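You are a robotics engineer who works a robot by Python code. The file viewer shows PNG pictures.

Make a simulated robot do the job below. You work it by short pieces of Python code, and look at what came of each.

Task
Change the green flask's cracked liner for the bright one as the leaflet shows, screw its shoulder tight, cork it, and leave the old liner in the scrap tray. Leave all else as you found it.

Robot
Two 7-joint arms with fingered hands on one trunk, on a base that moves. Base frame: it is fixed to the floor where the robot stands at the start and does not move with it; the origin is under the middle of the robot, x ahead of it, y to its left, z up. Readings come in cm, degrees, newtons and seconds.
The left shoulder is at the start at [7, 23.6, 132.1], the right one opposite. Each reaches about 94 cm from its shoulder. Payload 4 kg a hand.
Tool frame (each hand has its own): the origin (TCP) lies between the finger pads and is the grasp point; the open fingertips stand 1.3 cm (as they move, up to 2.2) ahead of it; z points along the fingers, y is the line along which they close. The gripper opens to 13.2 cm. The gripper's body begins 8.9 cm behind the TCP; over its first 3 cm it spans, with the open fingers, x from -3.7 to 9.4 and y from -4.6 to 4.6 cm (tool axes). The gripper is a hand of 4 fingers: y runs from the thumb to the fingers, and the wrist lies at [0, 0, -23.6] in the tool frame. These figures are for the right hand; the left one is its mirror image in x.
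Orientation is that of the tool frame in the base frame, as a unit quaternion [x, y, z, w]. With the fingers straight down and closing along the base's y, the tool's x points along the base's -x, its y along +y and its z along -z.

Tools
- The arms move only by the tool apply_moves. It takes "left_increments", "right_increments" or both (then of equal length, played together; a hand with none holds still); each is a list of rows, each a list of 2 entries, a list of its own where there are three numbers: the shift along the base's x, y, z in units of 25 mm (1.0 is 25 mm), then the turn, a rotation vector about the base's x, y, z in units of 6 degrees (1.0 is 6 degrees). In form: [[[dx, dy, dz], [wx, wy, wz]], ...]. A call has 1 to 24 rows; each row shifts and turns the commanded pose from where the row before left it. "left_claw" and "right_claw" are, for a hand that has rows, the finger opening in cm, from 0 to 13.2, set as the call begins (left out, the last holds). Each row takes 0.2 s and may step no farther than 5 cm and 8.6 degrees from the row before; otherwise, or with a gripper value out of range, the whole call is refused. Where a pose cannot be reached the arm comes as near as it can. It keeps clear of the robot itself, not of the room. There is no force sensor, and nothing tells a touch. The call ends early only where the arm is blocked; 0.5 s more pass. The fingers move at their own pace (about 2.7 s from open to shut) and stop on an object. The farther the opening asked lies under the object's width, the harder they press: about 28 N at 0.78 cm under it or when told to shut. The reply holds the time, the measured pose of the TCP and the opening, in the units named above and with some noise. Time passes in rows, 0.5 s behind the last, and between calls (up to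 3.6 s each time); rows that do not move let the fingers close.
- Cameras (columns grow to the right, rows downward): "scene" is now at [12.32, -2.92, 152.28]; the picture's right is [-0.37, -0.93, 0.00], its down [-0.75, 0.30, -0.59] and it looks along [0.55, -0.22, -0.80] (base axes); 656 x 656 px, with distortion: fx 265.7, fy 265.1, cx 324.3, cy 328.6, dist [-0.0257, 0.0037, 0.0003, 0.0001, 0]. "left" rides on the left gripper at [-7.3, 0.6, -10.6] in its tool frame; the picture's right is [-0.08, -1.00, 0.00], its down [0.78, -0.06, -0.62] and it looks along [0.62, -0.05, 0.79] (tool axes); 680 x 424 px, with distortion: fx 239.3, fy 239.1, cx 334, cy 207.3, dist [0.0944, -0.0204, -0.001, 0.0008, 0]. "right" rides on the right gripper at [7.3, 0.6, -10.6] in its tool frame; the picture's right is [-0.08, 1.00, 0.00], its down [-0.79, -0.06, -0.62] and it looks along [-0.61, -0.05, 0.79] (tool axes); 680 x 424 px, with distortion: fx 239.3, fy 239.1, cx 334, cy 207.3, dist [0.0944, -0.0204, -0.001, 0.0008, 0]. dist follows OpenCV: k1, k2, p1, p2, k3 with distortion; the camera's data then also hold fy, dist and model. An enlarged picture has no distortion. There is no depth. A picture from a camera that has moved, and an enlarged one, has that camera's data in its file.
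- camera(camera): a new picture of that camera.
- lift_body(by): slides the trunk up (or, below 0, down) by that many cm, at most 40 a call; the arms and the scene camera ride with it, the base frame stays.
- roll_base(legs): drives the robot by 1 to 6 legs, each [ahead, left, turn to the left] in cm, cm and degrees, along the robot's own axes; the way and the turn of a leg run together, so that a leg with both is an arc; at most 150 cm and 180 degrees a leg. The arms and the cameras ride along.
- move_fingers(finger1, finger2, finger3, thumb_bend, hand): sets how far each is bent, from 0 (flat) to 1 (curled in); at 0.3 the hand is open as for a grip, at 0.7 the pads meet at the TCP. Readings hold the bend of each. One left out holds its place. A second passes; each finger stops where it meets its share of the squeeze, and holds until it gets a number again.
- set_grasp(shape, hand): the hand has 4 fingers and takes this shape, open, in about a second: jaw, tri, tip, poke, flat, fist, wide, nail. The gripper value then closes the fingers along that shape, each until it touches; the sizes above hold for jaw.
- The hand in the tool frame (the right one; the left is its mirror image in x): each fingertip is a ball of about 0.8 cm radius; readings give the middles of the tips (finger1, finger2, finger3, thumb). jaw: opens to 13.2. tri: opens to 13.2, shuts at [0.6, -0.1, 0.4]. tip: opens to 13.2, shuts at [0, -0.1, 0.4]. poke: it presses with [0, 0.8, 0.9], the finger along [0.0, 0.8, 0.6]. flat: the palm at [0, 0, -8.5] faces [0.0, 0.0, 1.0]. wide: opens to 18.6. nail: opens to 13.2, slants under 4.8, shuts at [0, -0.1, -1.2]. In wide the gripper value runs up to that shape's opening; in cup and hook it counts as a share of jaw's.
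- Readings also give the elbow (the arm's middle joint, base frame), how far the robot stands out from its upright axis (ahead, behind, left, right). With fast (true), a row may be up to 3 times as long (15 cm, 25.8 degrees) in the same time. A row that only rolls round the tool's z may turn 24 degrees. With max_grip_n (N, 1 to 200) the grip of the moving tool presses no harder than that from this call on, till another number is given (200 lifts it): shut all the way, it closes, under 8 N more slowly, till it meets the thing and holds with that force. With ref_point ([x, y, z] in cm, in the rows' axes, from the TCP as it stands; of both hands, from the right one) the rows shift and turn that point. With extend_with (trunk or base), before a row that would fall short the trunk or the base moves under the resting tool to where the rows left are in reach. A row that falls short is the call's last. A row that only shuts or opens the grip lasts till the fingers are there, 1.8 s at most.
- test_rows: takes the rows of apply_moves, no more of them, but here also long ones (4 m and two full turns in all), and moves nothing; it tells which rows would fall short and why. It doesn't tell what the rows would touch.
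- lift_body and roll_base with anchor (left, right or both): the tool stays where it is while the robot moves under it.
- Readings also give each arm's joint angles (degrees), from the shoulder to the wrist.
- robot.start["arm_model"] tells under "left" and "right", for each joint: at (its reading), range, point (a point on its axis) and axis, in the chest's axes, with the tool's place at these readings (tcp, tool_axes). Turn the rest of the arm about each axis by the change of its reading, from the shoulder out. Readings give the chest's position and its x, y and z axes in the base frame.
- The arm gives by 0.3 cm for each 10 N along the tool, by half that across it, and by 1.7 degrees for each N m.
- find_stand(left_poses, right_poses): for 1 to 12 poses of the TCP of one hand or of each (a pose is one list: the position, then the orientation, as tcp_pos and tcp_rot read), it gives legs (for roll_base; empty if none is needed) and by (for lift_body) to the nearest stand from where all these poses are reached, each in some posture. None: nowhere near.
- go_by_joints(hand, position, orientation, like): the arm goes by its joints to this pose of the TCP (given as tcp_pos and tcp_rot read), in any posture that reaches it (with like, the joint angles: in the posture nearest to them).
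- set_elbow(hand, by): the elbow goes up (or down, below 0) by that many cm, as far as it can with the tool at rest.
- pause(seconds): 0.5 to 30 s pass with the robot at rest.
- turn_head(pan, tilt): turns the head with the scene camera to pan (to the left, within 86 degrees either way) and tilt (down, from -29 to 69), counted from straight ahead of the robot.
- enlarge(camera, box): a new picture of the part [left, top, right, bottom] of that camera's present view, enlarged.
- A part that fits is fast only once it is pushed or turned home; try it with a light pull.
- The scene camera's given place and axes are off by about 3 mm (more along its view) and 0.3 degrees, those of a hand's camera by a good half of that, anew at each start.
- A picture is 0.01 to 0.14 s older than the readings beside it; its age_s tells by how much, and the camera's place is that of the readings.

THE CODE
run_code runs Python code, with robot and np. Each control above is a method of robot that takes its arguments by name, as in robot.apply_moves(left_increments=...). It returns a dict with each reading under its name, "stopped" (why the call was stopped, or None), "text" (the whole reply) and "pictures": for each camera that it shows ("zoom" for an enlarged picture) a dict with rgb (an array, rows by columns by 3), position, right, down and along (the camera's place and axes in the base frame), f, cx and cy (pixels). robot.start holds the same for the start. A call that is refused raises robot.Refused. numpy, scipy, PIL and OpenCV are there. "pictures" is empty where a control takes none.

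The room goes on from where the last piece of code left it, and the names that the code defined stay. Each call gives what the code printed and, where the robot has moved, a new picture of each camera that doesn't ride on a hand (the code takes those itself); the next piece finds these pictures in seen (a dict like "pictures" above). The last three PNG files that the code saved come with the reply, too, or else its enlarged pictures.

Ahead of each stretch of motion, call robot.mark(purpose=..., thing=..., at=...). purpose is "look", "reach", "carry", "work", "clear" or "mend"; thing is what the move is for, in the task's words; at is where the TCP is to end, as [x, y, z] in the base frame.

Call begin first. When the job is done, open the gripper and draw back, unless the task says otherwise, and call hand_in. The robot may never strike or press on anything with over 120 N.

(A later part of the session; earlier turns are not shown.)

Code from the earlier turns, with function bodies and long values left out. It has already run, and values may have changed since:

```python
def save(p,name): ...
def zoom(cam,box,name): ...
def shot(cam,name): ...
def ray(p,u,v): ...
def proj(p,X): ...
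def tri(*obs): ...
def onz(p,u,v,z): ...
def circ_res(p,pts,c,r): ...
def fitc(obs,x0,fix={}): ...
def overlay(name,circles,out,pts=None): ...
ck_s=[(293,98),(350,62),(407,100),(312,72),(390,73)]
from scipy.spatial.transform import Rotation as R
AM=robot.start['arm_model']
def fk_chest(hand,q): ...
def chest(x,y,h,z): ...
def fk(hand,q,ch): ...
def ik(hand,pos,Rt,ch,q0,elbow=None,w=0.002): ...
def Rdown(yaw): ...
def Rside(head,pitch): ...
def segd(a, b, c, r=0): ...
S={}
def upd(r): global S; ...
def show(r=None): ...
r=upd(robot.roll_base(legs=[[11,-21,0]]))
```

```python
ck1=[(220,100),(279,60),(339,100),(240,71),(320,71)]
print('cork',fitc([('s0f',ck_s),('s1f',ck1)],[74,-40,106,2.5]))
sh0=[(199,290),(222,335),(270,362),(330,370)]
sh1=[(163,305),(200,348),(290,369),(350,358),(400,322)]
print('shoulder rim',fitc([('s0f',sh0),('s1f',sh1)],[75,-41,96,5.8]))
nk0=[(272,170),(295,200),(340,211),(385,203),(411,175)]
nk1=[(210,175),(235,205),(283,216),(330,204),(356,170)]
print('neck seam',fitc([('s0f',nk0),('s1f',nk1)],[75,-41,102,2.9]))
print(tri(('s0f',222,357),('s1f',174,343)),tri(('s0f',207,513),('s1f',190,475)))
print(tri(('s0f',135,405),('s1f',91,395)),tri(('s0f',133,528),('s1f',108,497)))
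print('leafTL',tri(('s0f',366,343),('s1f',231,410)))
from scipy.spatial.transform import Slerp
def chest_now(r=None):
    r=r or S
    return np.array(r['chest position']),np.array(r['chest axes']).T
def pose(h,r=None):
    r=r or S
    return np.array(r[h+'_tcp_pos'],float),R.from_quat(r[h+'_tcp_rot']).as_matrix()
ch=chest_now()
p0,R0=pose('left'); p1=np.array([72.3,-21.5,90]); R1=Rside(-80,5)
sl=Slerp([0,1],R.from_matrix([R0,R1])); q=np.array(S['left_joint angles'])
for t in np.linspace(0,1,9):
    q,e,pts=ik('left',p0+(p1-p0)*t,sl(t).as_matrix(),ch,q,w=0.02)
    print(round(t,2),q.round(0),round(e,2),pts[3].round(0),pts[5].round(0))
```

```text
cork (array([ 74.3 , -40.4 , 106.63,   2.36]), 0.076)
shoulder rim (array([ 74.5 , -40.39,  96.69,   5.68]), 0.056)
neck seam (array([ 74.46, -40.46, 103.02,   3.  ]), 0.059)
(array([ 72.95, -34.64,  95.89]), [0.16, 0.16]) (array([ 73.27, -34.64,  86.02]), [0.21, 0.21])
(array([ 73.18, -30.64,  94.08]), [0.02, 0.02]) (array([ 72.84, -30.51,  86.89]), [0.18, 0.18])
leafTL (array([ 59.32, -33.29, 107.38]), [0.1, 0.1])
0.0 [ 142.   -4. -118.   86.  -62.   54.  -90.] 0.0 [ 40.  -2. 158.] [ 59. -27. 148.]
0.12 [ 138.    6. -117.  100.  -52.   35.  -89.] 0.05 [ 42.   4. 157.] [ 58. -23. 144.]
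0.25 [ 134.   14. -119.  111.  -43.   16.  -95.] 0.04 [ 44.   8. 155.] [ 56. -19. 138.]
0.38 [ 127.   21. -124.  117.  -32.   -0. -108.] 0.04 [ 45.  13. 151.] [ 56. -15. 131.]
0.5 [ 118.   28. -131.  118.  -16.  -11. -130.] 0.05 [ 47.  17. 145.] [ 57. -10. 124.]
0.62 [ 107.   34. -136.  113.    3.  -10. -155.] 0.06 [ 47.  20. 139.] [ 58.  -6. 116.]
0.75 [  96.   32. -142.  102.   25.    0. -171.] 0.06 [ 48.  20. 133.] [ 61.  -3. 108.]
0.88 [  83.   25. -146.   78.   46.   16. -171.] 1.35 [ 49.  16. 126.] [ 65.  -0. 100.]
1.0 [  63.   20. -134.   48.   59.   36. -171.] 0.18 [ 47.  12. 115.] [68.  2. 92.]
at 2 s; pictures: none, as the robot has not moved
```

```python
TH=np.radians(8); U=np.array([np.cos(TH),np.sin(TH),0]); V=np.array([-np.sin(TH),np.cos(TH),0])
def uv(u,v,z): return u*U+v*V+np.array([0,0,z])
FL=np.array([74.5,-40.5]); NL=np.array([41.1,-13.15]); ZT=80.5
def hand_pts(h,op):
    s=1 if h=='right' else -1; a=op/2+1.7; pts=[]
    for x in (-3.1,3.1):
        pts+=[(x,a,0.5),(x,a-0.8,1.3),(x,max(a,5),-4),(x,4.8,-9)]
    pts+=[(0,-a,0.5),(0,-a+0.8,1.3),(0,-max(a,5),-4),(0,-4.8,-9)]
    for z in (-9,-12):
        pts+=[(s*9.4,2.5,z),(s*9.4,-2.5,z),(-s*3.7,3,z),(-s*3.7,-3,z),(s*4,4.6,z),(s*4,-4.6,z)]
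    for z in (-16,-20,-24):
        for t in np.arange(8)*np.pi/4: pts.append((4.5*np.cos(t),4.5*np.sin(t),z))
    return np.array(pts)
def dcyl(X,c,r,z0,z1):
    dr=np.hypot(X[:,0]-c[0],X[:,1]-c[1])-r; dz=np.maximum(z0-X[:,2],X[:,2]-z1)
    return np.where((dr<0)&(dz<0),np.maximum(dr,dz),np.hypot(np.maximum(dr,0),np.maximum(dz,0)))
def dleaf(X):
    a=np.array([44.5,-35.1,81]); b=np.array([59.0,-33.2,107.4]); e=(b-a); L=np.linalg.norm(e); e=e/L
    Y=X-a; s=np.clip(Y@e,0,L); t=np.clip(Y@(-V),0,42.5)
    return np.linalg.norm(Y-s[:,None]*e+t[:,None]*V,axis=1)
def clear(h,p,Rm,op,pts=None,extra={}):
    X=hand_pts(h,op)@Rm.T+p; rad=np.zeros(len(X))
    if pts is not None:
        t=np.linspace(0,1,8)[:,None]; A=np.vstack([pts[3]+(pts[4]-pts[3])*t,pts[4]+(pts[5]-pts[4])*t[::3]])
        X=np.vstack([X,A]); rad=np.r_[rad,np.full(len(A),5.5)]
    d=dict(wall=79.3-X@U,leaf=dleaf(X),flask=np.minimum(dcyl(X,FL,5.8,80,100),dcyl(X,FL,3,80,106.6)),liner=dcyl(X,NL,4.8,80,102.5),table=X[:,2]-83)
    for k,(c,r,z0,z1) in extra.items(): d[k]=dcyl(X,c,r,z0,z1)
    return {k:round(float(np.min(v-rad)),1) for k,v in d.items()}
def rows_from(p0,R0,poses):
    rows=[]
    for p,Rm in poses:
        rows.append([((p-p0)/2.5).tolist(),(np.degrees(R.from_matrix(Rm@R0.T).as_rotvec())/6).tolist()]); p0,R0=p,Rm
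    return rows
ch=chest_now()
pL=np.array([71.8,-21.5,90.3]); RL=Rside(-80,5)
qL1,e,pts=ik('left',pL,RL,ch,np.array([50,30,-80,55,-15,40,130.]),elbow=np.array([42,25,115])); print(qL1,e,pts[3])
qL0=np.array(S['left_joint angles'])
for t in np.linspace(0,1,11):
    q=qL0+(qL1-qL0)*t; p,Rm,pts=fk('left',q,ch)
    print(round(t,1),p.round(1),Rm[:,2].round(2),pts[3].round(0),clear('left',p,Rm,7,pts))
```

```text
[ 50.17  30.7  -87.38  62.29   0.01  47.69 141.7 ] 0.004482644956067346 [ 42.08  17.66 111.96]
0.0 [ 58.7 -26.9 124.9] [-0.  0. -1.] [ 40.  -2. 158.] {'wall': 15.3, 'leaf': 16.3, 'flask': 22.8, 'liner': 24.5, 'table': 40.6}
0.1 [ 58.8 -30.5 122.1] [-0.13 -0.17 -0.98] [ 44.  -0. 155.] {'wall': 13.8, 'leaf': 13.9, 'flask': 19.2, 'liner': 23.5, 'table': 36.7}
0.2 [ 59.2 -33.5 119.9] [-0.25 -0.34 -0.91] [ 47.   2. 151.] {'wall': 13.1, 'leaf': 10.6, 'flask': 16.0, 'liner': 23.2, 'table': 34.0}
0.3 [ 60.2 -35.7 118. ] [-0.33 -0.5  -0.8 ] [ 50.   4. 146.] {'wall': 10.3, 'leaf': 8.5, 'flask': 12.7, 'liner': 23.4, 'table': 32.5}
0.4 [ 61.7 -37.  116.2] [-0.38 -0.64 -0.67] [ 52.   6. 140.] {'wall': 7.4, 'leaf': 8.0, 'flask': 9.2, 'liner': 23.2, 'table': 30.6}
0.5 [ 63.7 -37.3 113.9] [-0.38 -0.77 -0.52] [ 52.   8. 135.] {'wall': 5.0, 'leaf': 7.3, 'flask': 6.1, 'liner': 21.6, 'table': 27.1}
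0.6 [ 66.2 -36.5 111. ] [-0.33 -0.86 -0.38] [ 52.  10. 130.] {'wall': 3.2, 'leaf': 6.8, 'flask': 5.4, 'liner': 20.0, 'table': 23.1}
0.7 [ 68.6 -34.5 107.2] [-0.24 -0.94 -0.26] [ 51.  12. 125.] {'wall': 2.4, 'leaf': 7.7, 'flask': 3.9, 'liner': 19.0, 'table': 19.2}
0.8 [ 70.6 -31.2 102.4] [-0.12 -0.98 -0.16] [ 49.  14. 120.] {'wall': 2.7, 'leaf': 11.5, 'flask': 3.9, 'liner': 18.6, 'table': 15.2}
0.9 [ 71.8 -26.9  96.7] [ 0.02 -0.99 -0.1 ] [ 46.  16. 116.] {'wall': 4.3, 'leaf': 14.9, 'flask': 6.2, 'liner': 16.9, 'table': 10.0}
1.0 [ 71.8 -21.5  90.3] [ 0.17 -0.98 -0.09] [ 42.  18. 112.] {'wall': 6.0, 'leaf': 18.6, 'flask': 12.5, 'liner': 16.8, 'table': 4.1}
at 2 s; pictures: none, as the robot has not moved
```

```python
p0,R0=pose('left')
ts=np.linspace(0,1,201); Rs=[fk('left',qL0+(qL1-qL0)*t,ch)[1] for t in ts]
ang=np.r_[0,np.cumsum([np.degrees(np.linalg.norm(R.from_matrix(Rs[i+1]@Rs[i].T).as_rotvec())) for i in range(200)])]
print(ang[-1])
N=int(np.ceil(ang[-1]/8.4)); print(N)
pm=np.array([61,-21,112.]); Lpath=[]; q=qL0.copy()
for k in range(1,N+1):
    s=k/N; t=np.interp(s*ang[-1],ang,ts); qq=qL0+(qL1-qL0)*t; Rm=fk('left',qq,ch)[1]
    p=(1-s)**2*p0+2*s*(1-s)*pm+s*s*pL; Lpath.append((p,Rm))
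    q,e,pts=ik('left',p,Rm,ch,q,w=0.02)
    if k%3==0 or k==N: print(k,p.round(0),q.round(0),round(e,2),pts[3].round(0),clear('left',p,Rm,7,pts))
rows=rows_from(p0,R0,Lpath[:24])
print(robot.test_rows(left_increments=rows)['text'])
```

```text
271.2063527402934
33
3 [ 60. -26. 122.] [ 132.    7. -113.   88.  -62.   51.  -71.] 0.01 [ 45.   4. 154.] {'wall': 12.4, 'leaf': 14.7, 'flask': 20.6, 'liner': 22.3, 'table': 37.0}
6 [ 60. -25. 120.] [ 121.   16. -108.   88.  -61.   50.  -54.] 0.01 [ 48.   9. 149.] {'wall': 11.1, 'leaf': 13.1, 'flask': 18.5, 'liner': 20.4, 'table': 34.0}
9 [ 61. -24. 117.] [ 111.   22. -102.   87.  -60.   49.  -37.] 0.01 [ 49.  13. 143.] {'wall': 8.0, 'leaf': 11.8, 'flask': 16.7, 'liner': 17.9, 'table': 31.7}
12 [ 62. -23. 114.] [100.  28. -97.  85. -59.  49. -19.] 0.01 [ 50.  16. 137.] {'wall': 5.5, 'leaf': 11.2, 'flask': 15.9, 'liner': 16.5, 'table': 28.9}
15 [ 63. -23. 111.] [ 89.  31. -91.  83. -57.  49.  -2.] 0.01 [ 49.  18. 132.] {'wall': 3.9, 'leaf': 10.5, 'flask': 15.5, 'liner': 16.4, 'table': 24.8}
18 [ 64. -22. 108.] [ 79.  33. -84.  79. -56.  49.  15.] 0.01 [ 48.  19. 126.] {'wall': 3.0, 'leaf': 9.9, 'flask': 14.9, 'liner': 15.2, 'table': 20.6}
21 [ 65. -22. 105.] [ 68.  33. -77.  75. -55.  49.  32.] 0.01 [ 47.  19. 121.] {'wall': 2.9, 'leaf': 10.0, 'flask': 13.9, 'liner': 13.6, 'table': 16.8}
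24 [ 67. -22. 101.] [ 59.  32. -69.  70. -54.  48.  49.] 0.01 [ 45.  19. 117.] {'wall': 3.3, 'leaf': 11.2, 'flask': 11.4, 'liner': 13.2, 'table': 13.7}
27 [ 68. -22.  98.] [ 50.  30. -61.  65. -54.  45.  66.] 0.01 [ 43.  17. 113.] {'wall': 4.2, 'leaf': 14.4, 'flask': 11.3, 'liner': 14.6, 'table': 11.2}
30 [ 70. -21.  94.] [ 43.  26. -53.  59. -54.  42.  83.] 0.01 [ 41.  16. 110.] {'wall': 5.4, 'leaf': 17.3, 'flask': 11.7, 'liner': 17.7, 'table': 7.5}
33 [ 72. -22.  90.] [ 38.  21. -45.  52. -54.  38. 100.] 0.01 [ 40.  13. 107.] {'wall': 6.0, 'leaf': 18.6, 'flask': 12.5, 'liner': 15.2, 'table': 4.1}
every row is in reach
left fingertips at the last pose, as now bent (base frame): [[66.7, -23.8, 109.0], [68.8, -24.1, 108.2], [70.9, -24.3, 107.3], [63.8, -19.9, 94.6]]
at 2 s; pictures: scene
```

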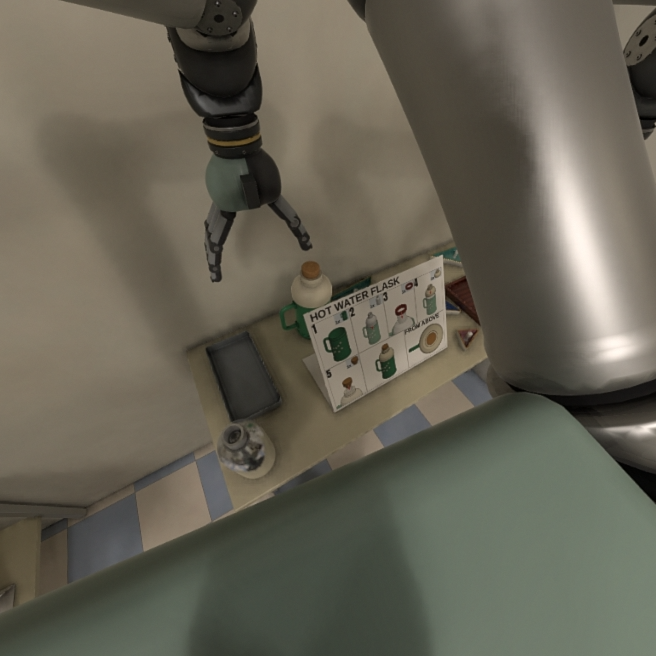

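```python
CMD={'left':pose('left'),'right':pose('right')}
def move(left=None,right=None,**kw):
    n=max(len(left or []),len(right or [])); args={}
    for h,ps in (('left',left),('right',right)):
        if ps:
            ps=list(ps)+[ps[-1]]*(n-len(ps)); args[h+'_increments']=rows_from(*CMD[h],ps)
    r=upd(robot.apply_moves(**args,**kw))
    for h,ps in (('left',left),('right',right)):
        if ps:
            CMD[h]=ps[-1]; p,Rm=pose(h)
            print(h,'err',(p-CMD[h][0]).round(2),np.degrees(R.from_matrix(Rm@CMD[h][1].T).as_rotvec()).round(1))
    if r['stopped']: print(r['text'])
    show(); return r
def line(a,b,step=3.0,astep=8.0,n=None):
    (p0,R0),(p1,R1)=a,b; rv=R.from_matrix(R1@R0.T).as_rotvec()
    n=n or max(1,int(np.ceil(max(np.linalg.norm(p1-p0)/step,np.degrees(np.linalg.norm(rv))/astep)-1e-6)))
    return [(p0+(p1-p0)*k/n,R.from_rotvec(rv*k/n).as_matrix()@R0) for k in range(1,n+1)]
pm=np.array([57.5,-21,112.])
Lpath=[((1-s)**2*p0+2*s*(1-s)*pm+s*s*pL,Rm) for s,(_,Rm) in zip(np.arange(1,N+1)/N,Lpath)]
robot.mark(purpose='reach',thing="green flask's handle",at=[73.1,-30.8,90.3])
move(left=Lpath[:24],left_claw=6.0)
shot('left','l2')
```

```text
left err [-0.03  0.08 -0.  ] [-0.1 -0.1 -0.5]
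t 7.7 stopped None
left [ 65.15 -21.62 101.47] z [-0.203, -0.955, -0.214] y [0.33, -0.273, 0.904] open 6.02 q [58.0, 35.2, -70.2, 76.3, -49.7, 46.4, 53.2] el [43.74, 20.59, 116.99]
right [ 43.62 -66.17 125.31] z [-0.002, 0.002, -1.0] y [-0.002, 1.0, 0.002] open 13.19 q [131.4, -17.7, 82.2, 122.1, 83.7, 43.8, 70.2] el [43.26, -36.36, 154.91]
base [10.88, -20.78, 0.1] chest [11.33, -20.76, 131.92]
at 8 s; pictures: scene, l2.png
```

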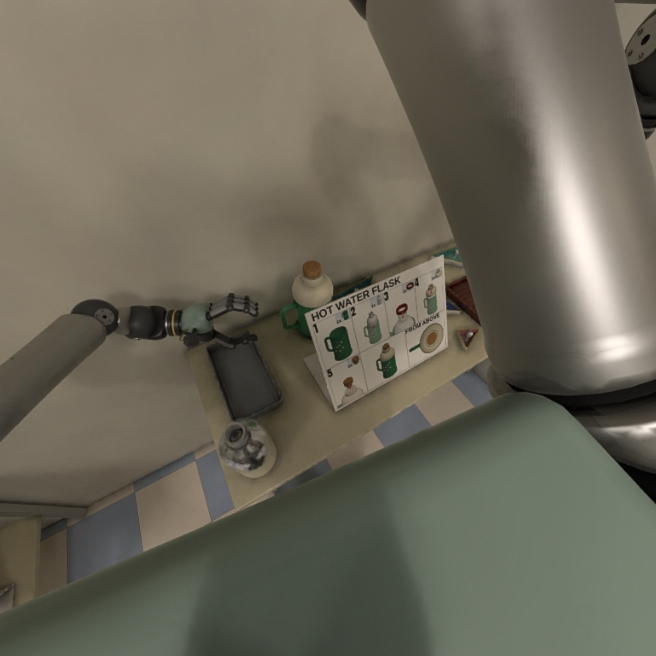

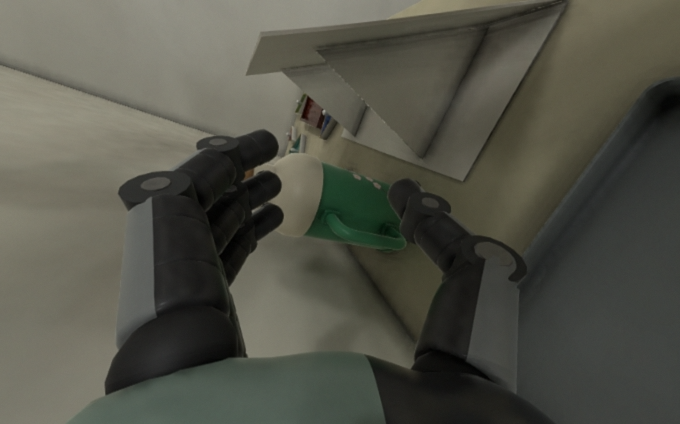

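```python
zoom('left',[255,135,435,275],'l2z')
print('leafTL',tri(('s0f',366,343),('s1f',231,410),('l2',260,33)))
print('leaf foot',tri(('s0z',371,328),('s1g',42,425),('l2',463,181)))
print('leaf BL',tri(('s0z',475,453),('s1g',146,596),('l2',566,2),('l0z',503,231),('r0z',255,140)))
print(S['left_fingertips'],S['left_bend'])
```

```text
leafTL (array([ 59.79, -33.54, 106.62]), [0.23, 0.25, 0.34])
leaf foot (array([ 63.68, -32.73,  80.67]), [0.26, 0.09, 0.31])
leaf BL (array([ 44.76, -35.36,  80.7 ]), [0.45, 0.25, 0.5, 0.48, 0.52])
[[-2.28, 3.66, 0.56], [0.04, 3.67, 0.49], [2.26, 3.72, 0.49], [0.02, -3.98, 0.39]] [0.52, 0.52, 0.52, 0.51]
at 8 s; pictures: l2z.png
```

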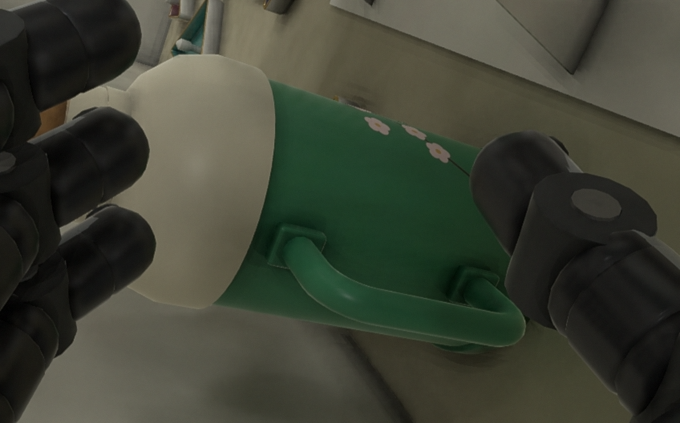

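```python
print(tri(('s0f',222,357),('s1f',174,343),('l2z',295,246)),tri(('s0f',207,513),('s1f',190,475),('l2z',476,289)))
def plane(p,a,b):
    o,d1=ray(p,*a);_,d2=ray(p,*b);n=np.cross(d1,d2);return o,n/np.linalg.norm(n)
pl=[plane('l2z',(390,313),(480,327)),plane('s0f',(132,430),(132,510)),plane('s1f',(91,415),(103,485))]
for z in (88,90,92):
    A=np.array([n[:2] for o,n in pl]);b=np.array([n@o-n[2]*z for o,n in pl]);x=np.linalg.lstsq(A,b,rcond=None)[0];print(z,x,A@x-b)
sh2=[(268,75),(275,120),(268,190),(250,245),(215,302)]
print('rim',fitc([('s0f',sh0),('s1f',sh1),('l2z',sh2)],[75,-41,96,5.8]),fitc([('l2z',sh2)],[75,-41,96,5.7],{3:5.7}))
overlay('l2z',[(74.5,-40.4,96.7,5.7),(75,-40.8,96.0,5.7)],'o.png',[(73.1,-30.6,z) for z in range(86,95)])
```

```text
(array([ 74.24, -35.15,  94.16]), [0.42, 0.42, 0.57]) (array([ 74.15, -34.93,  84.55]), [0.4, 0.41, 0.57])
88 [ 73.12 -30.48] [-0.06  0.17 -0.13]
90 [ 73.22 -30.5 ] [-0.04  0.13 -0.1 ]
92 [ 73.33 -30.53] [-0.03  0.09 -0.07]
rim (array([ 75.24, -40.84,  95.54,   5.63]), 0.308) (array([ 74.22, -39.66,  96.14,   5.7 ]), 0.048)
at 8 s; pictures: o.png
```

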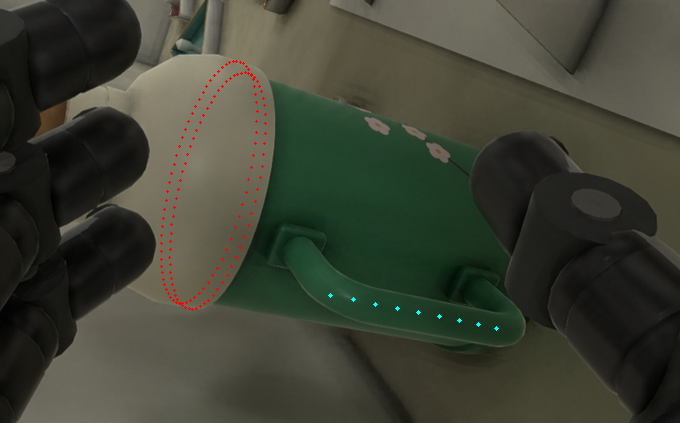

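```python
RL=Rside(-80,4); bar=np.array([73.2,-30.45,89.5]); pG=bar-0.35*RL[:,2]
a=CMD['left']; rot=line(a,(a[0],RL),astep=8.4); n=len(rot)
pre=pG-4*RL[:,2]; mid=pG-12*RL[:,2]+np.array([0,0,1.5])
path=[((1-s)**2*a[0]+2*s*(1-s)*mid+s*s*pre,Rm) for s,(_,Rm) in zip(np.arange(1,n+1)/n,rot)]
path+=line(path[-1],(pG,RL),step=1.4)
for p,Rm in path[::2]: print(p.round(1),clear('left',p,Rm,6))
move(left=path,left_claw=5.0)
shot('left','l3'); zoom('scene',[230,262,330,362],'s3')
```

```text
[ 66.4 -21.1  99.4] {'wall': 5.2, 'leaf': 12.4, 'flask': 11.7, 'liner': 12.9, 'table': 12.3}
[ 68.6 -20.7  95.9] {'wall': 4.3, 'leaf': 16.0, 'flask': 12.2, 'liner': 15.2, 'table': 9.3}
[ 70.3 -21.4  93.1] {'wall': 4.7, 'leaf': 18.7, 'flask': 11.8, 'liner': 17.6, 'table': 6.1}
[ 71.6 -23.2  91.1] {'wall': 5.7, 'leaf': 18.4, 'flask': 10.2, 'liner': 19.3, 'table': 4.3}
[ 72.4 -26.2  89.8] {'wall': 6.3, 'leaf': 17.5, 'flask': 7.8, 'liner': 19.4, 'table': 3.4}
[ 72.9 -28.8  89.6] {'wall': 6.2, 'leaf': 17.2, 'flask': 5.3, 'liner': 19.3, 'table': 3.2}
left err [-0.03  0.15  0.11] [ 0.  -0.2 -0.4]
t 11.3 stopped None
left [ 73.11 -29.96  89.63] z [0.167, -0.983, -0.07] y [0.986, 0.167, 0.004] open 4.88 q [41.7, 10.2, -47.3, 41.8, -50.4, 36.6, 97.0] el [42.32, 6.78, 107.73]
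right [ 43.65 -66.23 125.26] z [-0.002, 0.002, -1.0] y [-0.002, 1.0, 0.002] open 13.19 q [131.4, -17.7, 82.2, 122.1, 83.7, 43.8, 70.3] el [43.26, -36.36, 154.91]
base [10.87, -20.78, 0.1] chest [11.28, -20.78, 131.97]
at 11 s; pictures: scene, l3.png, s3.png
```

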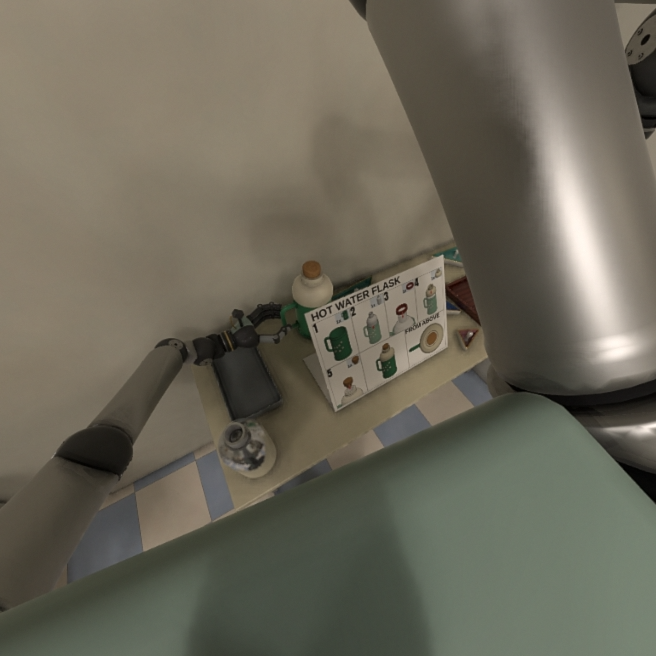

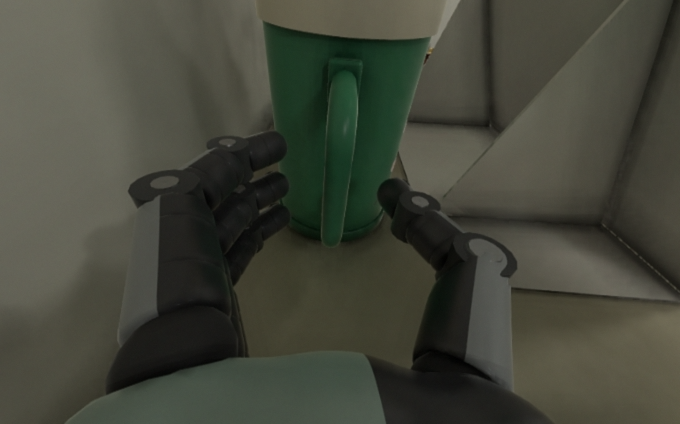

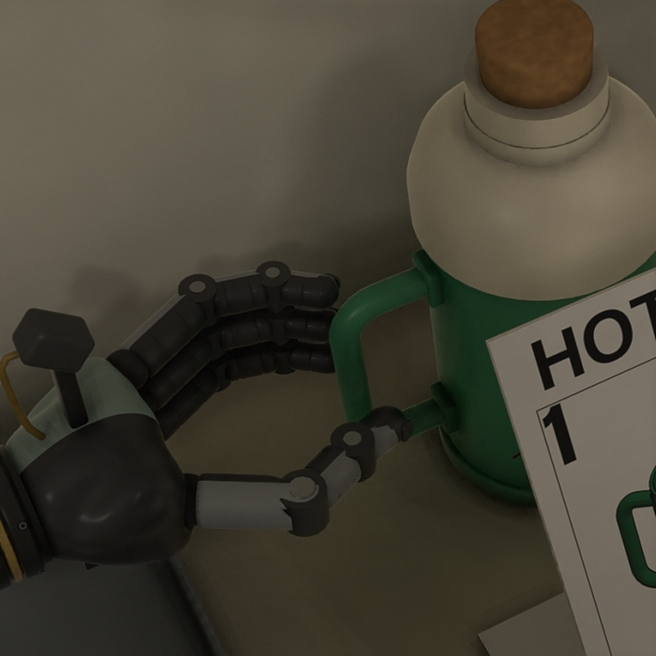

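```python
p,Rm=pose('left'); tips=np.array(S['left_fingertips'])@Rm.T+p
overlay('s3',[],'o1.png',np.vstack([tips,[(73.2,-30.45,z) for z in range(86,94)]]))
zoom('left',[240,20,440,260],'l3z')
overlay('l3z',[(74.8,-40.5,96.0,5.7),(74.8,-40.5,80.5,6.0)],'o2.png',np.vstack([tips,[(73.2,-30.45,z) for z in range(86,94)]]))
pl=[plane('l2z',(390,313),(480,327)),plane('l3',(339,150),(333,225)),plane('s3',(346,345),(356,405))]
for z in (88,90,92):
    A=np.array([n[:2] for o,n in pl]);b=np.array([n@o-n[2]*z for o,n in pl]);x=np.linalg.lstsq(A,b,rcond=None)[0];print(z,x,A@x-b,Rm.T@(np.r_[x,z]-p))
```

```text
88 [ 73.   -30.37] [-0.1   0.07  0.05] [ 1.6  -0.19  0.5 ]
90 [ 73.05 -30.4 ] [-0.13  0.1   0.06] [-0.4  -0.13  0.4 ]
92 [ 73.11 -30.43] [-0.16  0.12  0.07] [-2.4  -0.07  0.3 ]
at 11 s; pictures: o1.png, l3z.png, o2.png
```

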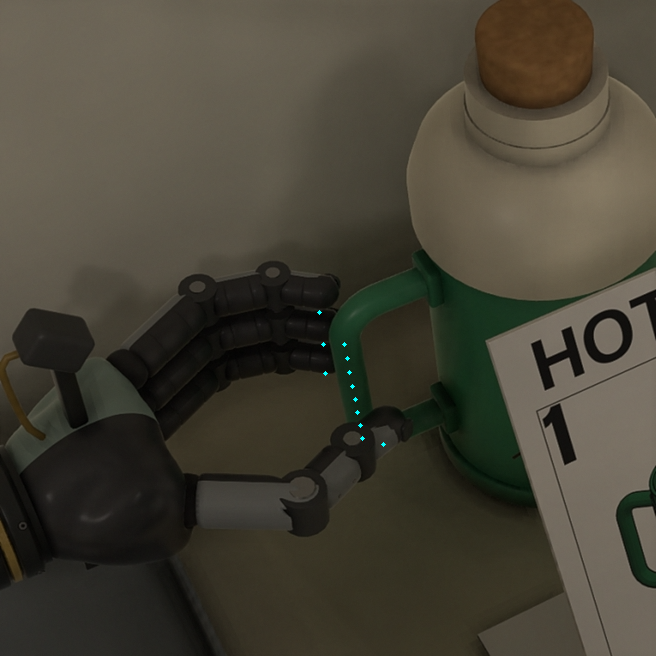

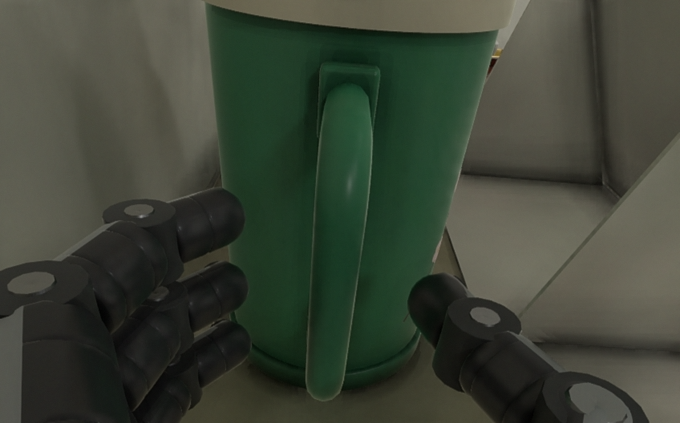

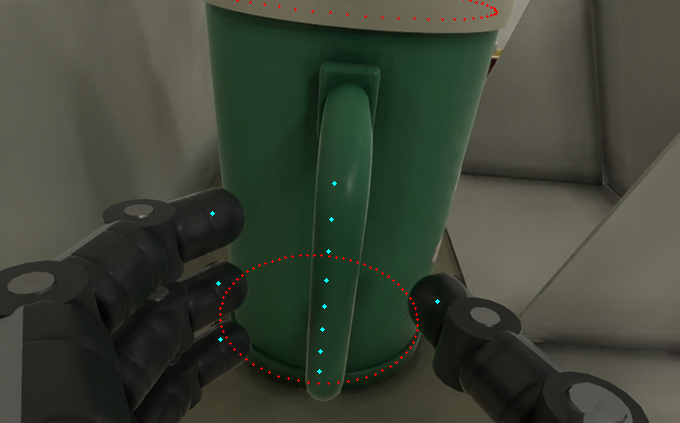

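```python
cal=[]  # (picture name, known 3D point, pixel)
for X,px in zip(tips[[0,1,3]],[(321,290),(325,326),(387,425)]): cal.append(('s3',X,px))
robot.mark(purpose='work',thing="green flask's handle (hold it)",at=pG.round(1).tolist())
move(left=[CMD['left']],left_claw=0.0)
print(S['left_fingertips'],S['left_bend'])
zoom('left',[240,20,440,260],'l4z'); zoom('scene',[245,255,345,355],'s4')
```

```text
left err [-0.13  0.04  0.11] [-0.  -0.3 -0.2]
t 13.2 stopped None
left [ 73.01 -30.07  89.63] z [0.17, -0.983, -0.069] y [0.985, 0.17, 0.005] open 0.65 q [41.6, 10.2, -47.2, 41.9, -50.3, 36.5, 97.0] el [42.27, 6.65, 107.63]
right [ 43.67 -66.25 125.25] z [-0.002, 0.002, -1.0] y [-0.002, 1.0, 0.002] open 13.19 q [131.4, -17.7, 82.2, 122.1, 83.7, 43.8, 70.2] el [43.26, -36.36, 154.91]
base [10.88, -20.78, 0.1] chest [11.31, -20.81, 131.97]
[[-2.28, 1.07, 0.45], [-0.03, 1.18, 0.54], [2.26, 1.18, 0.61], [0.03, -1.39, 0.44]] [0.68, 0.68, 0.68, 0.67]
at 13 s; pictures: scene, l4z.png, s4.png
```

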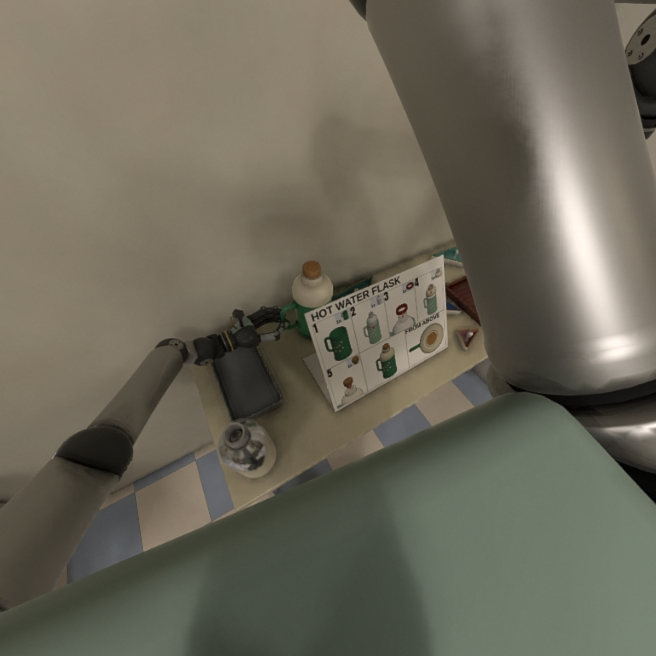

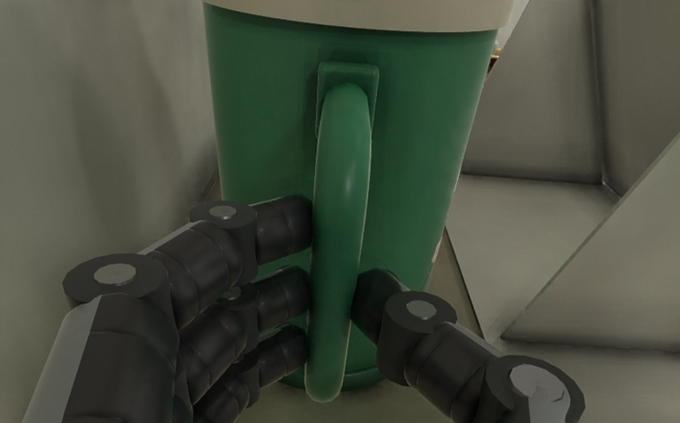

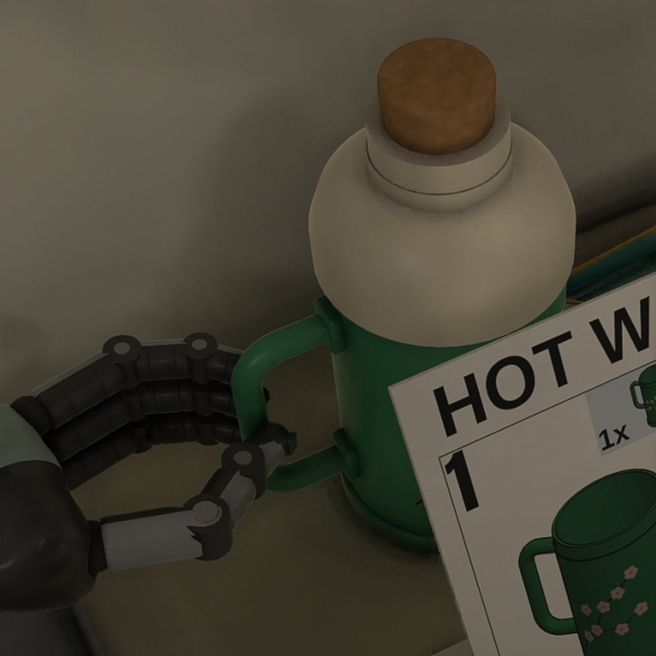

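```python
ch=chest_now(); qR0=np.array(S['right_joint angles'])
pR=np.array([68,-42,120.]); RR=Rdown(8)
qR1,e,pts=ik('right',pR,RR,ch,np.array([120,20,-120,80,-70,35,50.]),elbow=np.array([45,-60,150])); print(qR1,e,pts[3])
def jpath(h,qa,qb,n=8):
    a=fk(h,qa,ch)[0]; b=fk(h,qb,ch)[0]; out=[]
    for t in np.linspace(0,1,n+1):
        p,Rm,pts=fk(h,qa+(qb-qa)*t,ch); s=np.clip((p-a)@(b-a)/((b-a)@(b-a)),0,1)
        out.append((t,p,Rm,pts,np.linalg.norm(p-a-s*(b-a))))
    return out
for t,p,Rm,pts,d in jpath('right',qR0,qR1): print(round(t,2),p.round(0),Rm[:,2].round(2),pts[3].round(0),round(d))
# best single via posture
from scipy.optimize import minimize
rg=np.array(AM['right']['range'])
def cost(qm):
    c=0; L=0
    for qa,qb in ((qR0,qm),(qm,qR1)):
        J=jpath('right',qa,qb,10); zl=min(J[0][1][2],J[-1][1][2])
        for i,(t,p,Rm,pts,d) in enumerate(J):
            c+=max(0,d-14)**2+max(0,zl-3-p[2])**2+max(0,118-p[2])**2+max(0,p@U-66)**2+max(0,40-p[0])**2+max(0,116-pts[5][2])**2
            if i: L+=np.linalg.norm(p-J[i-1][1])+0.3*np.linalg.norm(pts[3]-J[i-1][3][3])+10*np.linalg.norm(R.from_matrix(Rm@J[i-1][2].T).as_rotvec())
    return c+L
best=[]
for g in ([40,10,-20,110,0,-100,60],[40,10,-20,110,0,100,60],[60,60,-20,130,0,60,60],[30,20,0,120,80,0,60],[90,80,-20,130,0,90,60]):
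    s=minimize(cost,np.array(g,float),method='L-BFGS-B',bounds=[(a+4,b-4) for a,b in rg],options=dict(maxiter=40,eps=0.05)); best.append((s.fun,s.x)); print(round(s.fun,1),s.x.round(0))
```

```text
[ 129.62   28.18 -120.58   86.65  -83.     34.67   43.39] 0.0013834139650862037 [ 43.62 -58.11 151.12]
0.0 [ 43. -66. 125.] [ 0. -0. -1.] [ 43. -37. 155.] 0
0.12 [ 29. -81. 140.] [-0.13 -0.49 -0.86] [ 43. -39. 156.] 25
0.25 [  7. -80. 158.] [-0.54 -0.65 -0.54] [ 42. -42. 157.] 50
0.38 [ -8. -59. 172.] [-0.92 -0.33 -0.22] [ 42. -44. 157.] 70
0.5 [ -6. -28. 177.] [-0.96  0.26 -0.08] [ 42. -46. 157.] 81
0.62 [ 15.  -4. 170.] [-0.62  0.76 -0.2 ] [ 43. -49. 156.] 80
0.75 [ 43.   1. 154.] [-0.13  0.85 -0.51] [ 43. -51. 155.] 60
0.88 [ 64. -15. 135.] [ 0.14  0.5  -0.85] [ 44. -54. 153.] 31
1.0 [ 68. -42. 120.] [ 0. -0. -1.] [ 44. -58. 151.] 0
1919.9 [   6.  -19.  -42.  140.   80. -107.   60.]
918.4 [ 22. -19. -39.  83.  80. 111. 111.]
918.4 [ 22. -19. -39.  83.  80. 111. 111.]
2879.9 [-23.  46.  17. 114.  80. -54.  62.]
918.4 [ 22. -19. -39.  83.  80. 111. 111.]
at 13 s; pictures: none, as the robot has not moved
```

```python
import time
AX={h:np.array(AM[h]['axis'])/np.linalg.norm(AM[h]['axis'],axis=1)[:,None] for h in AM}
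def fkb(h,Q,ch):
    m=AM[h]; n=len(Q); Rm=np.tile(np.eye(3),(n,1,1)); t=np.zeros((n,3)); pts=[]
    for i in range(7):
        p=np.array(m['point'][i]); pts.append(Rm@p+t)
        Ri=R.from_rotvec(AX[h][i][None]*np.radians(Q[:,i:i+1]-m['at'][i])).as_matrix()
        t=np.einsum('nij,nj->ni',Rm,p-Ri@p)+t; Rm=Rm@Ri
    c,Rc=ch
    return (Rm@np.array(m['tcp'])+t)@Rc.T+c, Rc@Rm@np.array(m['tool_axes']).T, np.stack(pts,1)@Rc.T+c
HP=hand_pts('right',13)
def evalq(qs,n=12,verbose=False):
    c=0;L=0
    for qa,qb in zip(qs[:-1],qs[1:]):
        Q=qa+(qb-qa)*np.linspace(0,1,n+1)[:,None]; p,Rm,pts=fkb('right',Q,ch)
        a,b=p[0],p[-1]; s=np.clip((p-a)@(b-a)/((b-a)@(b-a)+1e-9),0,1); d=np.linalg.norm(p-a-s[:,None]*(b-a),axis=1)
        sink=min(a[2],b[2])-p[:,2]
        X=(np.einsum('nij,kj->nki',Rm,HP)+p[:,None]).reshape(-1,3)
        A=(pts[:,3,None]+(pts[:,4,None]-pts[:,3,None])*np.linspace(0,1,5)[None,:,None]).reshape(-1,3)
        X=np.vstack([X,A]); rad=np.r_[np.zeros(len(X)-len(A)),np.full(len(A),6.)]
        cl=dict(wall=79.3-X@U,side=X@V+140,leaf=dleaf(X),flask=dcyl(X,FL,6,80,107),table=X[:,2]-85,body=dcyl(X,(11,-21),19,0,165))
        for k,v in cl.items(): c+=np.sum(np.maximum(0,(2 if k=='body' else 7)-(v-rad))**2)*0.3
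        c+=np.sum(np.maximum(0,d-16)**2)+np.sum(np.maximum(0,sink-3)**2)
        L+=np.linalg.norm(np.diff(p,axis=0),axis=1).sum()+0.3*np.linalg.norm(np.diff(pts[:,3],axis=0),axis=1).sum()+0.15*np.abs(qb-qa).max()+0.05*np.linalg.norm(qb-qa)
        if verbose: print('leg',a.round(0),b.round(0),Rm[-1][:,2].round(2),'el',pts[-1,3].round(0),'dev',d.max().round(1),'sink',sink.max().round(1),{k:round(float((v-rad).min()),1) for k,v in cl.items()})
    if verbose: print('pen',c,'len',L)
    return c+L
t0=time.time(); rng=np.random.default_rng(0); res=[]
for nv in (1,2):
    for it in range(8):
        g=np.concatenate([qR0+(qR1-qR0)*(k+1)/(nv+1)+np.array([-80,10,0,0,0,0,0])+rng.normal(size=7)*np.array([20,15,15,15,40,50,10]) for k in range(nv)])
        bd=[(a+4,b-4) for a,b in rg]*nv; g=np.clip(g,[b[0] for b in bd],[b[1] for b in bd])
        s=minimize(lambda x:evalq([qR0,*x.reshape(-1,7),qR1]),g,method='L-BFGS-B',bounds=bd,options=dict(maxiter=60,eps=0.02))
        res.append((s.fun,nv,s.x))
        if time.time()-t0>25*nv: break
    b=min([r_ for r_ in res if r_[1]==nv],key=lambda x:x[0]); print(nv,b[0],b[2].reshape(-1,7).round(0)); evalq([qR0,*b[2].reshape(-1,7),qR1],verbose=True)
print([round(r_[0]) for r_ in res])
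```

```text
1 361.284413439505 [[ 97. 143. -72. 140.  80. 111. -35.]]
leg [ 43. -66. 125.] [ 21. -50. 134.] [ 0.14  0.82 -0.56] el [ -8. -68. 130.] dev 21.1 sink 0.1 {'wall': 35.3, 'side': 53.3, 'leaf': 23.3, 'flask': 32.5, 'table': 38.8, 'body': 1.3}
leg [ 21. -50. 134.] [ 68. -42. 120.] [ 0. -0. -1.] el [ 44. -58. 151.] dev 16.7 sink 0.0 {'wall': 13.3, 'side': 52.9, 'leaf': 12.2, 'flask': 9.4, 'table': 31.4, 'body': 5.8}
pen 80.38793697856498 len 280.89647646094
2 190.7877270773505 [[131. -18.  75. 140.  40. 111. 122.]
 [ 87.  69. -44. 140. -80. 111.  39.]]
leg [ 43. -66. 125.] [ 19. -49. 136.] [-0.49  0.76 -0.43] el [ 43. -37. 155.] dev 7.5 sink 0.2 {'wall': 35.6, 'side': 60.5, 'leaf': 23.3, 'flask': 32.5, 'table': 37.9, 'body': 8.7}
leg [ 19. -49. 136.] [ 23. -44. 137.] [-0.94  0.23 -0.25] el [ 33. -76. 134.] dev 4.2 sink 0.0 {'wall': 33.7, 'side': 54.4, 'leaf': 32.2, 'flask': 39.5, 'table': 42.5, 'body': 1.4}
leg [ 23. -44. 137.] [ 68. -42. 120.] [ 0. -0. -1.] el [ 44. -58. 151.] dev 12.4 sink 0.8 {'wall': 13.3, 'side': 54.4, 'leaf': 8.6, 'flask': 10.6, 'table': 31.0, 'body': 1.4}
pen 0.3682803733462886 len 190.4194467040042
[493, 2010, 548, 412, 548, 361, 366, 361, 195, 191, 191, 267, 191, 197, 191, 192]
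at 13 s; pictures: none, as the robot has not moved
```

```python
pR=np.array([63,-44,122.])
qR1,e,pts=ik('right',pR,RR,ch,np.array([120,20,-120,80,-70,35,50.]),elbow=np.array([48,-52,152])); print(qR1,e,pts[3])
robot.mark(purpose='reach',thing='cork',at=[74.5,-40.4,104.5])
try:
    r=upd(robot.go_by_joints(hand='right',position=pR.tolist(),orientation=R.from_matrix(RR).as_quat().tolist(),like=qR1.tolist())); print(r['text']); CMD['right']=(pR,RR)
except robot.Refused as e: print('refused',e)
```

```text
[ 137.04   34.84 -121.87   98.89  -83.     36.34   47.69] 0.007829570134715023 [ 39.73 -61.76 152.86]
refused it found no way there; nothing moved
at 13 s; pictures: scene
```

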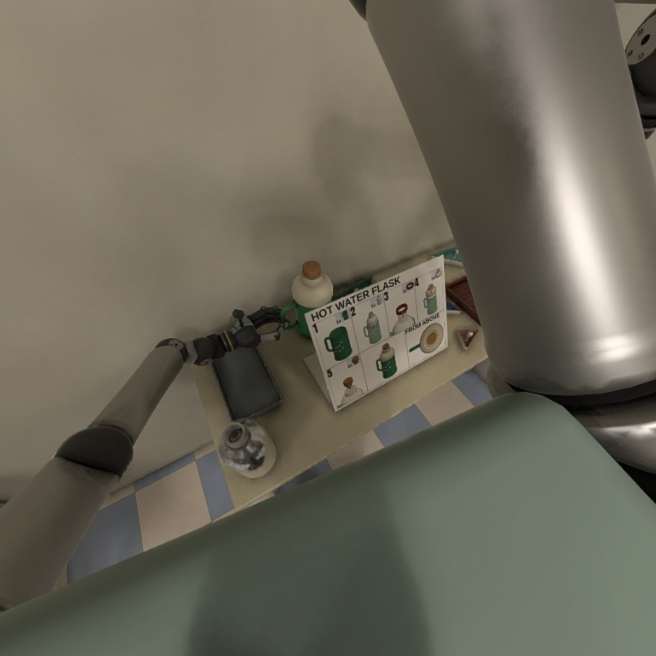

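```python
def evalq2(qs,n=12,verbose=False):
    c=0;L=0
    for qa,qb in zip(qs[:-1],qs[1:]):
        Q=qa+(qb-qa)*np.linspace(0,1,n+1)[:,None]; p,Rm,pts=fkb('right',Q,ch)
        a,b=p[0],p[-1]; s=np.clip((p-a)@(b-a)/((b-a)@(b-a)+1e-9),0,1); d=np.linalg.norm(p-a-s[:,None]*(b-a),axis=1)
        sink=min(a[2],b[2])-p[:,2]
        X=(np.einsum('nij,kj->nki',Rm,HP)+p[:,None]).reshape(-1,3); nh=len(X)
        A=(pts[:,3,None]+(pts[:,4,None]-pts[:,3,None])*np.linspace(0,1,5)[None,:,None]).reshape(-1,3)
        X=np.vstack([X,A]); rad=np.r_[np.zeros(nh),np.full(len(A),6.)]
        cl=dict(wall=79.3-X@U,side=X@V+140,leaf=dleaf(X),flask=dcyl(X,FL,6,80,107),table=X[:,2]-85,body=np.r_[dcyl(X[:nh],(11,-21),28,0,165),dcyl(X[nh:],(11,-21),17,0,165)])
        for k,v in cl.items(): c+=np.sum(np.maximum(0,(2 if k=='body' else 8)-(v-rad))**2)*0.3
        c+=np.sum(np.maximum(0,d-16)**2)+np.sum(np.maximum(0,sink-3)**2)
        L+=np.linalg.norm(np.diff(p,axis=0),axis=1).sum()+0.3*np.linalg.norm(np.diff(pts[:,3],axis=0),axis=1).sum()+0.15*np.abs(qb-qa).max()+0.05*np.linalg.norm(qb-qa)
        if verbose: print('leg',a.round(0),b.round(0),Rm[-1][:,2].round(2),'el',pts[-1,3].round(0),'dev',d.max().round(1),'sink',sink.max().round(1),{k:round(float((v-rad).min()),1) for k,v in cl.items()})
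    if verbose: print('pen',c,'len',L)
    return c+L
qR1,e,pts=ik('right',np.array([70,-41.5,116.]),RR,ch,np.array([120,20,-120,80,-70,35,50.]),elbow=np.array([52,-48,152])); print(qR1,e,pts[3])
qR1,e,pts=ik('right',np.array([70,-41.5,116.]),RR,ch,np.array([128,15,-130,80,-70,40,50.]),w=0.01); print(qR1,e,pts[3])
res=[]; t0=time.time()
seeds=[[[50,10,0,115,0,-70,60]],[[60,20,-10,130,0,-100,60]],[[70,-10,50,115,60,-20,70],[60,25,-50,115,-50,-30,60]],[[80,-10,60,135,60,-60,70],[70,35,-60,135,-50,-70,60]],[[90,30,60,135,60,-60,70],[70,65,-60,135,-50,-70,60]]]
for g in seeds:
    nv=len(g); g=np.array(g,float).ravel(); bd=[(a+6,b-6) for a,b in rg]*nv
    s=minimize(lambda x:evalq2([qR0,*x.reshape(-1,7),qR1]),g,method='L-BFGS-B',bounds=bd,options=dict(maxiter=80,eps=0.02))
    res.append(s.x.reshape(-1,7)); print(round(s.fun),s.x.reshape(-1,7).round(0)); evalq2([qR0,*s.x.reshape(-1,7),qR1],verbose=True)
```

```text
[ 131.7    22.77 -134.23   86.91  -67.     39.09   49.29] 0.006741787568965038 [ 44.05 -55.46 152.26]
[ 130.4    23.62 -131.77   86.31  -69.6    37.78   48.07] 0.004733327355655154 [ 44.33 -55.86 151.64]
529 [[ -13.   52.   66.  130.  -78. -109.   -3.]]
leg [ 43. -66. 125.] [ 36. -96. 135.] [-0.06 -1.    0.04] el [ 15. -73. 113.] dev 17.5 sink 7.4 {'wall': 27.8, 'side': 32.6, 'leaf': 12.3, 'flask': 20.6, 'table': 16.7, 'body': 12.8}
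leg [ 36. -96. 135.] [ 70. -41. 116.] [-0. -0. -1.] el [ 44. -56. 152.] dev 20.2 sink 5.3 {'wall': 2.8, 'side': 37.3, 'leaf': 8.6, 'flask': 2.2, 'table': 19.6, 'body': 20.6}
pen 173.81243512563066 len 355.09225142650666
2141 [[  40.  141.  -56.  119.   78. -109.  -62.]]
leg [ 43. -66. 125.] [ 27. -97. 156.] [-0.25 -0.94  0.24] el [  3. -68. 153.] dev 26.5 sink 1.2 {'wall': 33.3, 'side': 35.2, 'leaf': 23.3, 'flask': 32.5, 'table': 36.2, 'body': 12.8}
leg [ 27. -97. 156.] [ 70. -41. 116.] [-0. -0. -1.] el [ 44. -56. 152.] dev 32.0 sink 4.4 {'wall': -2.5, 'side': 29.1, 'leaf': 9.9, 'flask': 3.2, 'table': 24.3, 'body': 24.8}
pen 1743.0162442182434 len 397.5723243347725
220 [[ 66.  -2.  23. 105.  78. 109.  80.]
 [100.  45. -75.  83. -20. 109.  89.]]
leg [ 43. -66. 125.] [ 36. -54. 150.] [-0.9   0.39  0.22] el [ 51. -44. 121.] dev 16.2 sink 0.0 {'wall': 23.8, 'side': 58.4, 'leaf': 10.3, 'flask': 16.5, 'table': 29.6, 'body': 8.4}
leg [ 36. -54. 150.] [ 52. -35. 147.] [-0.84  0.54 -0.09] el [ 44. -67. 137.] dev 12.3 sink 0.0 {'wall': 11.4, 'side': 61.9, 'leaf': 10.3, 'flask': 16.5, 'table': 29.6, 'body': 1.3}
leg [ 52. -35. 147.] [ 70. -41. 116.] [-0. -0. -1.] el [ 44. -56. 152.] dev 16.1 sink 0.0 {'wall': 9.3, 'side': 61.9, 'leaf': 9.9, 'flask': 6.6, 'table': 28.6, 'body': 12.7}
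pen 1.6548878331161345 len 218.2242127013515
294 [[  51.  -12.   42.  138.   78. -102.   70.]
 [  82.   44.  -41.  138.  -78.  -90.   71.]]
leg [ 43. -66. 125.] [ 65. -67. 132.] [ 0.99 -0.15  0.05] el [ 46. -39. 112.] dev 16.5 sink 3.2 {'wall': 21.5, 'side': 45.0, 'leaf': 8.0, 'flask': 16.1, 'table': 21.3, 'body': 12.8}
leg [ 65. -67. 132.] [ 67. -41. 153.] [ 0.89 -0.11  0.44] el [ 45. -67. 131.] dev 16.3 sink 0.0 {'wall': 16.0, 'side': 58.4, 'leaf': 8.0, 'flask': 15.8, 'table': 21.3, 'body': 3.7}
leg [ 67. -41. 153.] [ 70. -41. 116.] [-0. -0. -1.] el [ 44. -56. 152.] dev 16.6 sink 2.2 {'wall': 6.3, 'side': 61.8, 'leaf': 9.0, 'flask': 5.9, 'table': 26.5, 'body': 8.3}
pen 9.320214347314284 len 284.7254390911502
294 [[  51.  -12.   41.  138.   78. -102.   69.]
 [  82.   43.  -41.  138.  -78.  -90.   71.]]
leg [ 43. -66. 125.] [ 65. -67. 132.] [ 0.99 -0.16  0.05] el [ 46. -39. 112.] dev 16.5 sink 3.2 {'wall': 21.5, 'side': 45.0, 'leaf': 8.0, 'flask': 16.1, 'table': 21.2, 'body': 12.8}
leg [ 65. -67. 132.] [ 67. -41. 153.] [ 0.89 -0.11  0.44] el [ 45. -67. 131.] dev 16.3 sink 0.0 {'wall': 16.1, 'side': 58.4, 'leaf': 8.0, 'flask': 15.8, 'table': 21.2, 'body': 3.6}
leg [ 67. -41. 153.] [ 70. -41. 116.] [-0. -0. -1.] el [ 44. -56. 152.] dev 16.6 sink 2.2 {'wall': 6.3, 'side': 61.9, 'leaf': 9.0, 'flask': 5.9, 'table': 26.5, 'body': 8.2}
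pen 9.192404928401572 len 284.859204478584
at 13 s; pictures: none, as the robot has not moved
```

```python
def Rz(zv,xhint):
    z=np.array(zv,float);z/=np.linalg.norm(z);x=np.array(xhint,float);x-=z*(x@z);x/=np.linalg.norm(x);return np.stack([x,np.cross(z,x),z],1)
def tr(poses,h='right'):
    return robot.test_rows(**{h+'_increments':rows_from(*CMD[h],poses)})['text']
fin=[(np.array([70,-41.5,116.]),RR),(np.array([74.5,-40.5,104.]),RR),(np.array([74.5,-40.5,124.]),RR),(np.array([41,-13,124.]),RR),(np.array([41,-13,102.]),RR)]
print(tr(fin)); print()
for A,B in [(((68,-60,128),(1,0,0)),((64,-35,128),(0.9,0.3,-0.1))),(((68,-62,135),(0.9,0,0.4)),((64,-30,135),(0.9,0.4,0.2))),(((66,-50,125),(1,0,0)),((66,-45,122),(1,0.2,-0.3)))]:
    print(tr([(np.array(A[0],float),Rz(A[1],(0,0,-1))),(np.array(B[0],float),Rz(B[1],(0,0,-1)))]+fin)); print()
```

```text
right hand would fall short: row 1, 2, 3, 4, 5 (row 1: the arm would meet the robot's body; short by 36.5 cm and 8.0 degrees; another posture of the arm reaches the last pose; with extend_with the robot looks for a place from which the rows are in reach)
right fingertips at the last pose, as now bent (base frame): [[37.4, -5.8, 101.8], [39.7, -5.4, 101.8], [42.0, -5.1, 101.8], [41.8, -20.2, 101.9]]

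right hand would fall short: row 1, 2, 3, 4, 5, 6, 7 (row 1: the arm would meet the robot's body; short by 23.1 cm and 83.0 degrees; another posture of the arm reaches the last pose; with extend_with the robot looks for a place from which the rows are in reach)
right fingertips at the last pose, as now bent (base frame): [[37.4, -5.8, 101.8], [39.7, -5.4, 101.8], [42.0, -5.1, 101.8], [41.8, -20.2, 101.9]]

right hand would fall short: row 1, 2, 3, 4, 5, 6, 7 (row 1: the arm would meet the robot's body; short by 24.0 cm and 103.0 degrees; another posture of the arm reaches the last pose; with extend_with the robot looks for a place from which the rows are in reach)
right fingertips at the last pose, as now bent (base frame): [[37.4, -5.8, 101.8], [39.7, -5.4, 101.8], [42.0, -5.1, 101.8], [41.8, -20.2, 101.9]]

right hand would fall short: row 1, 2, 3, 4, 5, 6, 7 (row 1: the arm would meet the robot's body; short by 26.7 cm and 87.0 degrees; another posture of the arm reaches the last pose; with extend_with the robot looks for a place from which the rows are in reach)
right fingertips at the last pose, as now bent (base frame): [[37.4, -5.8, 101.8], [39.7, -5.4, 101.8], [42.0, -5.1, 101.8], [41.8, -20.2, 101.9]]
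at 13 s; pictures: scene
```

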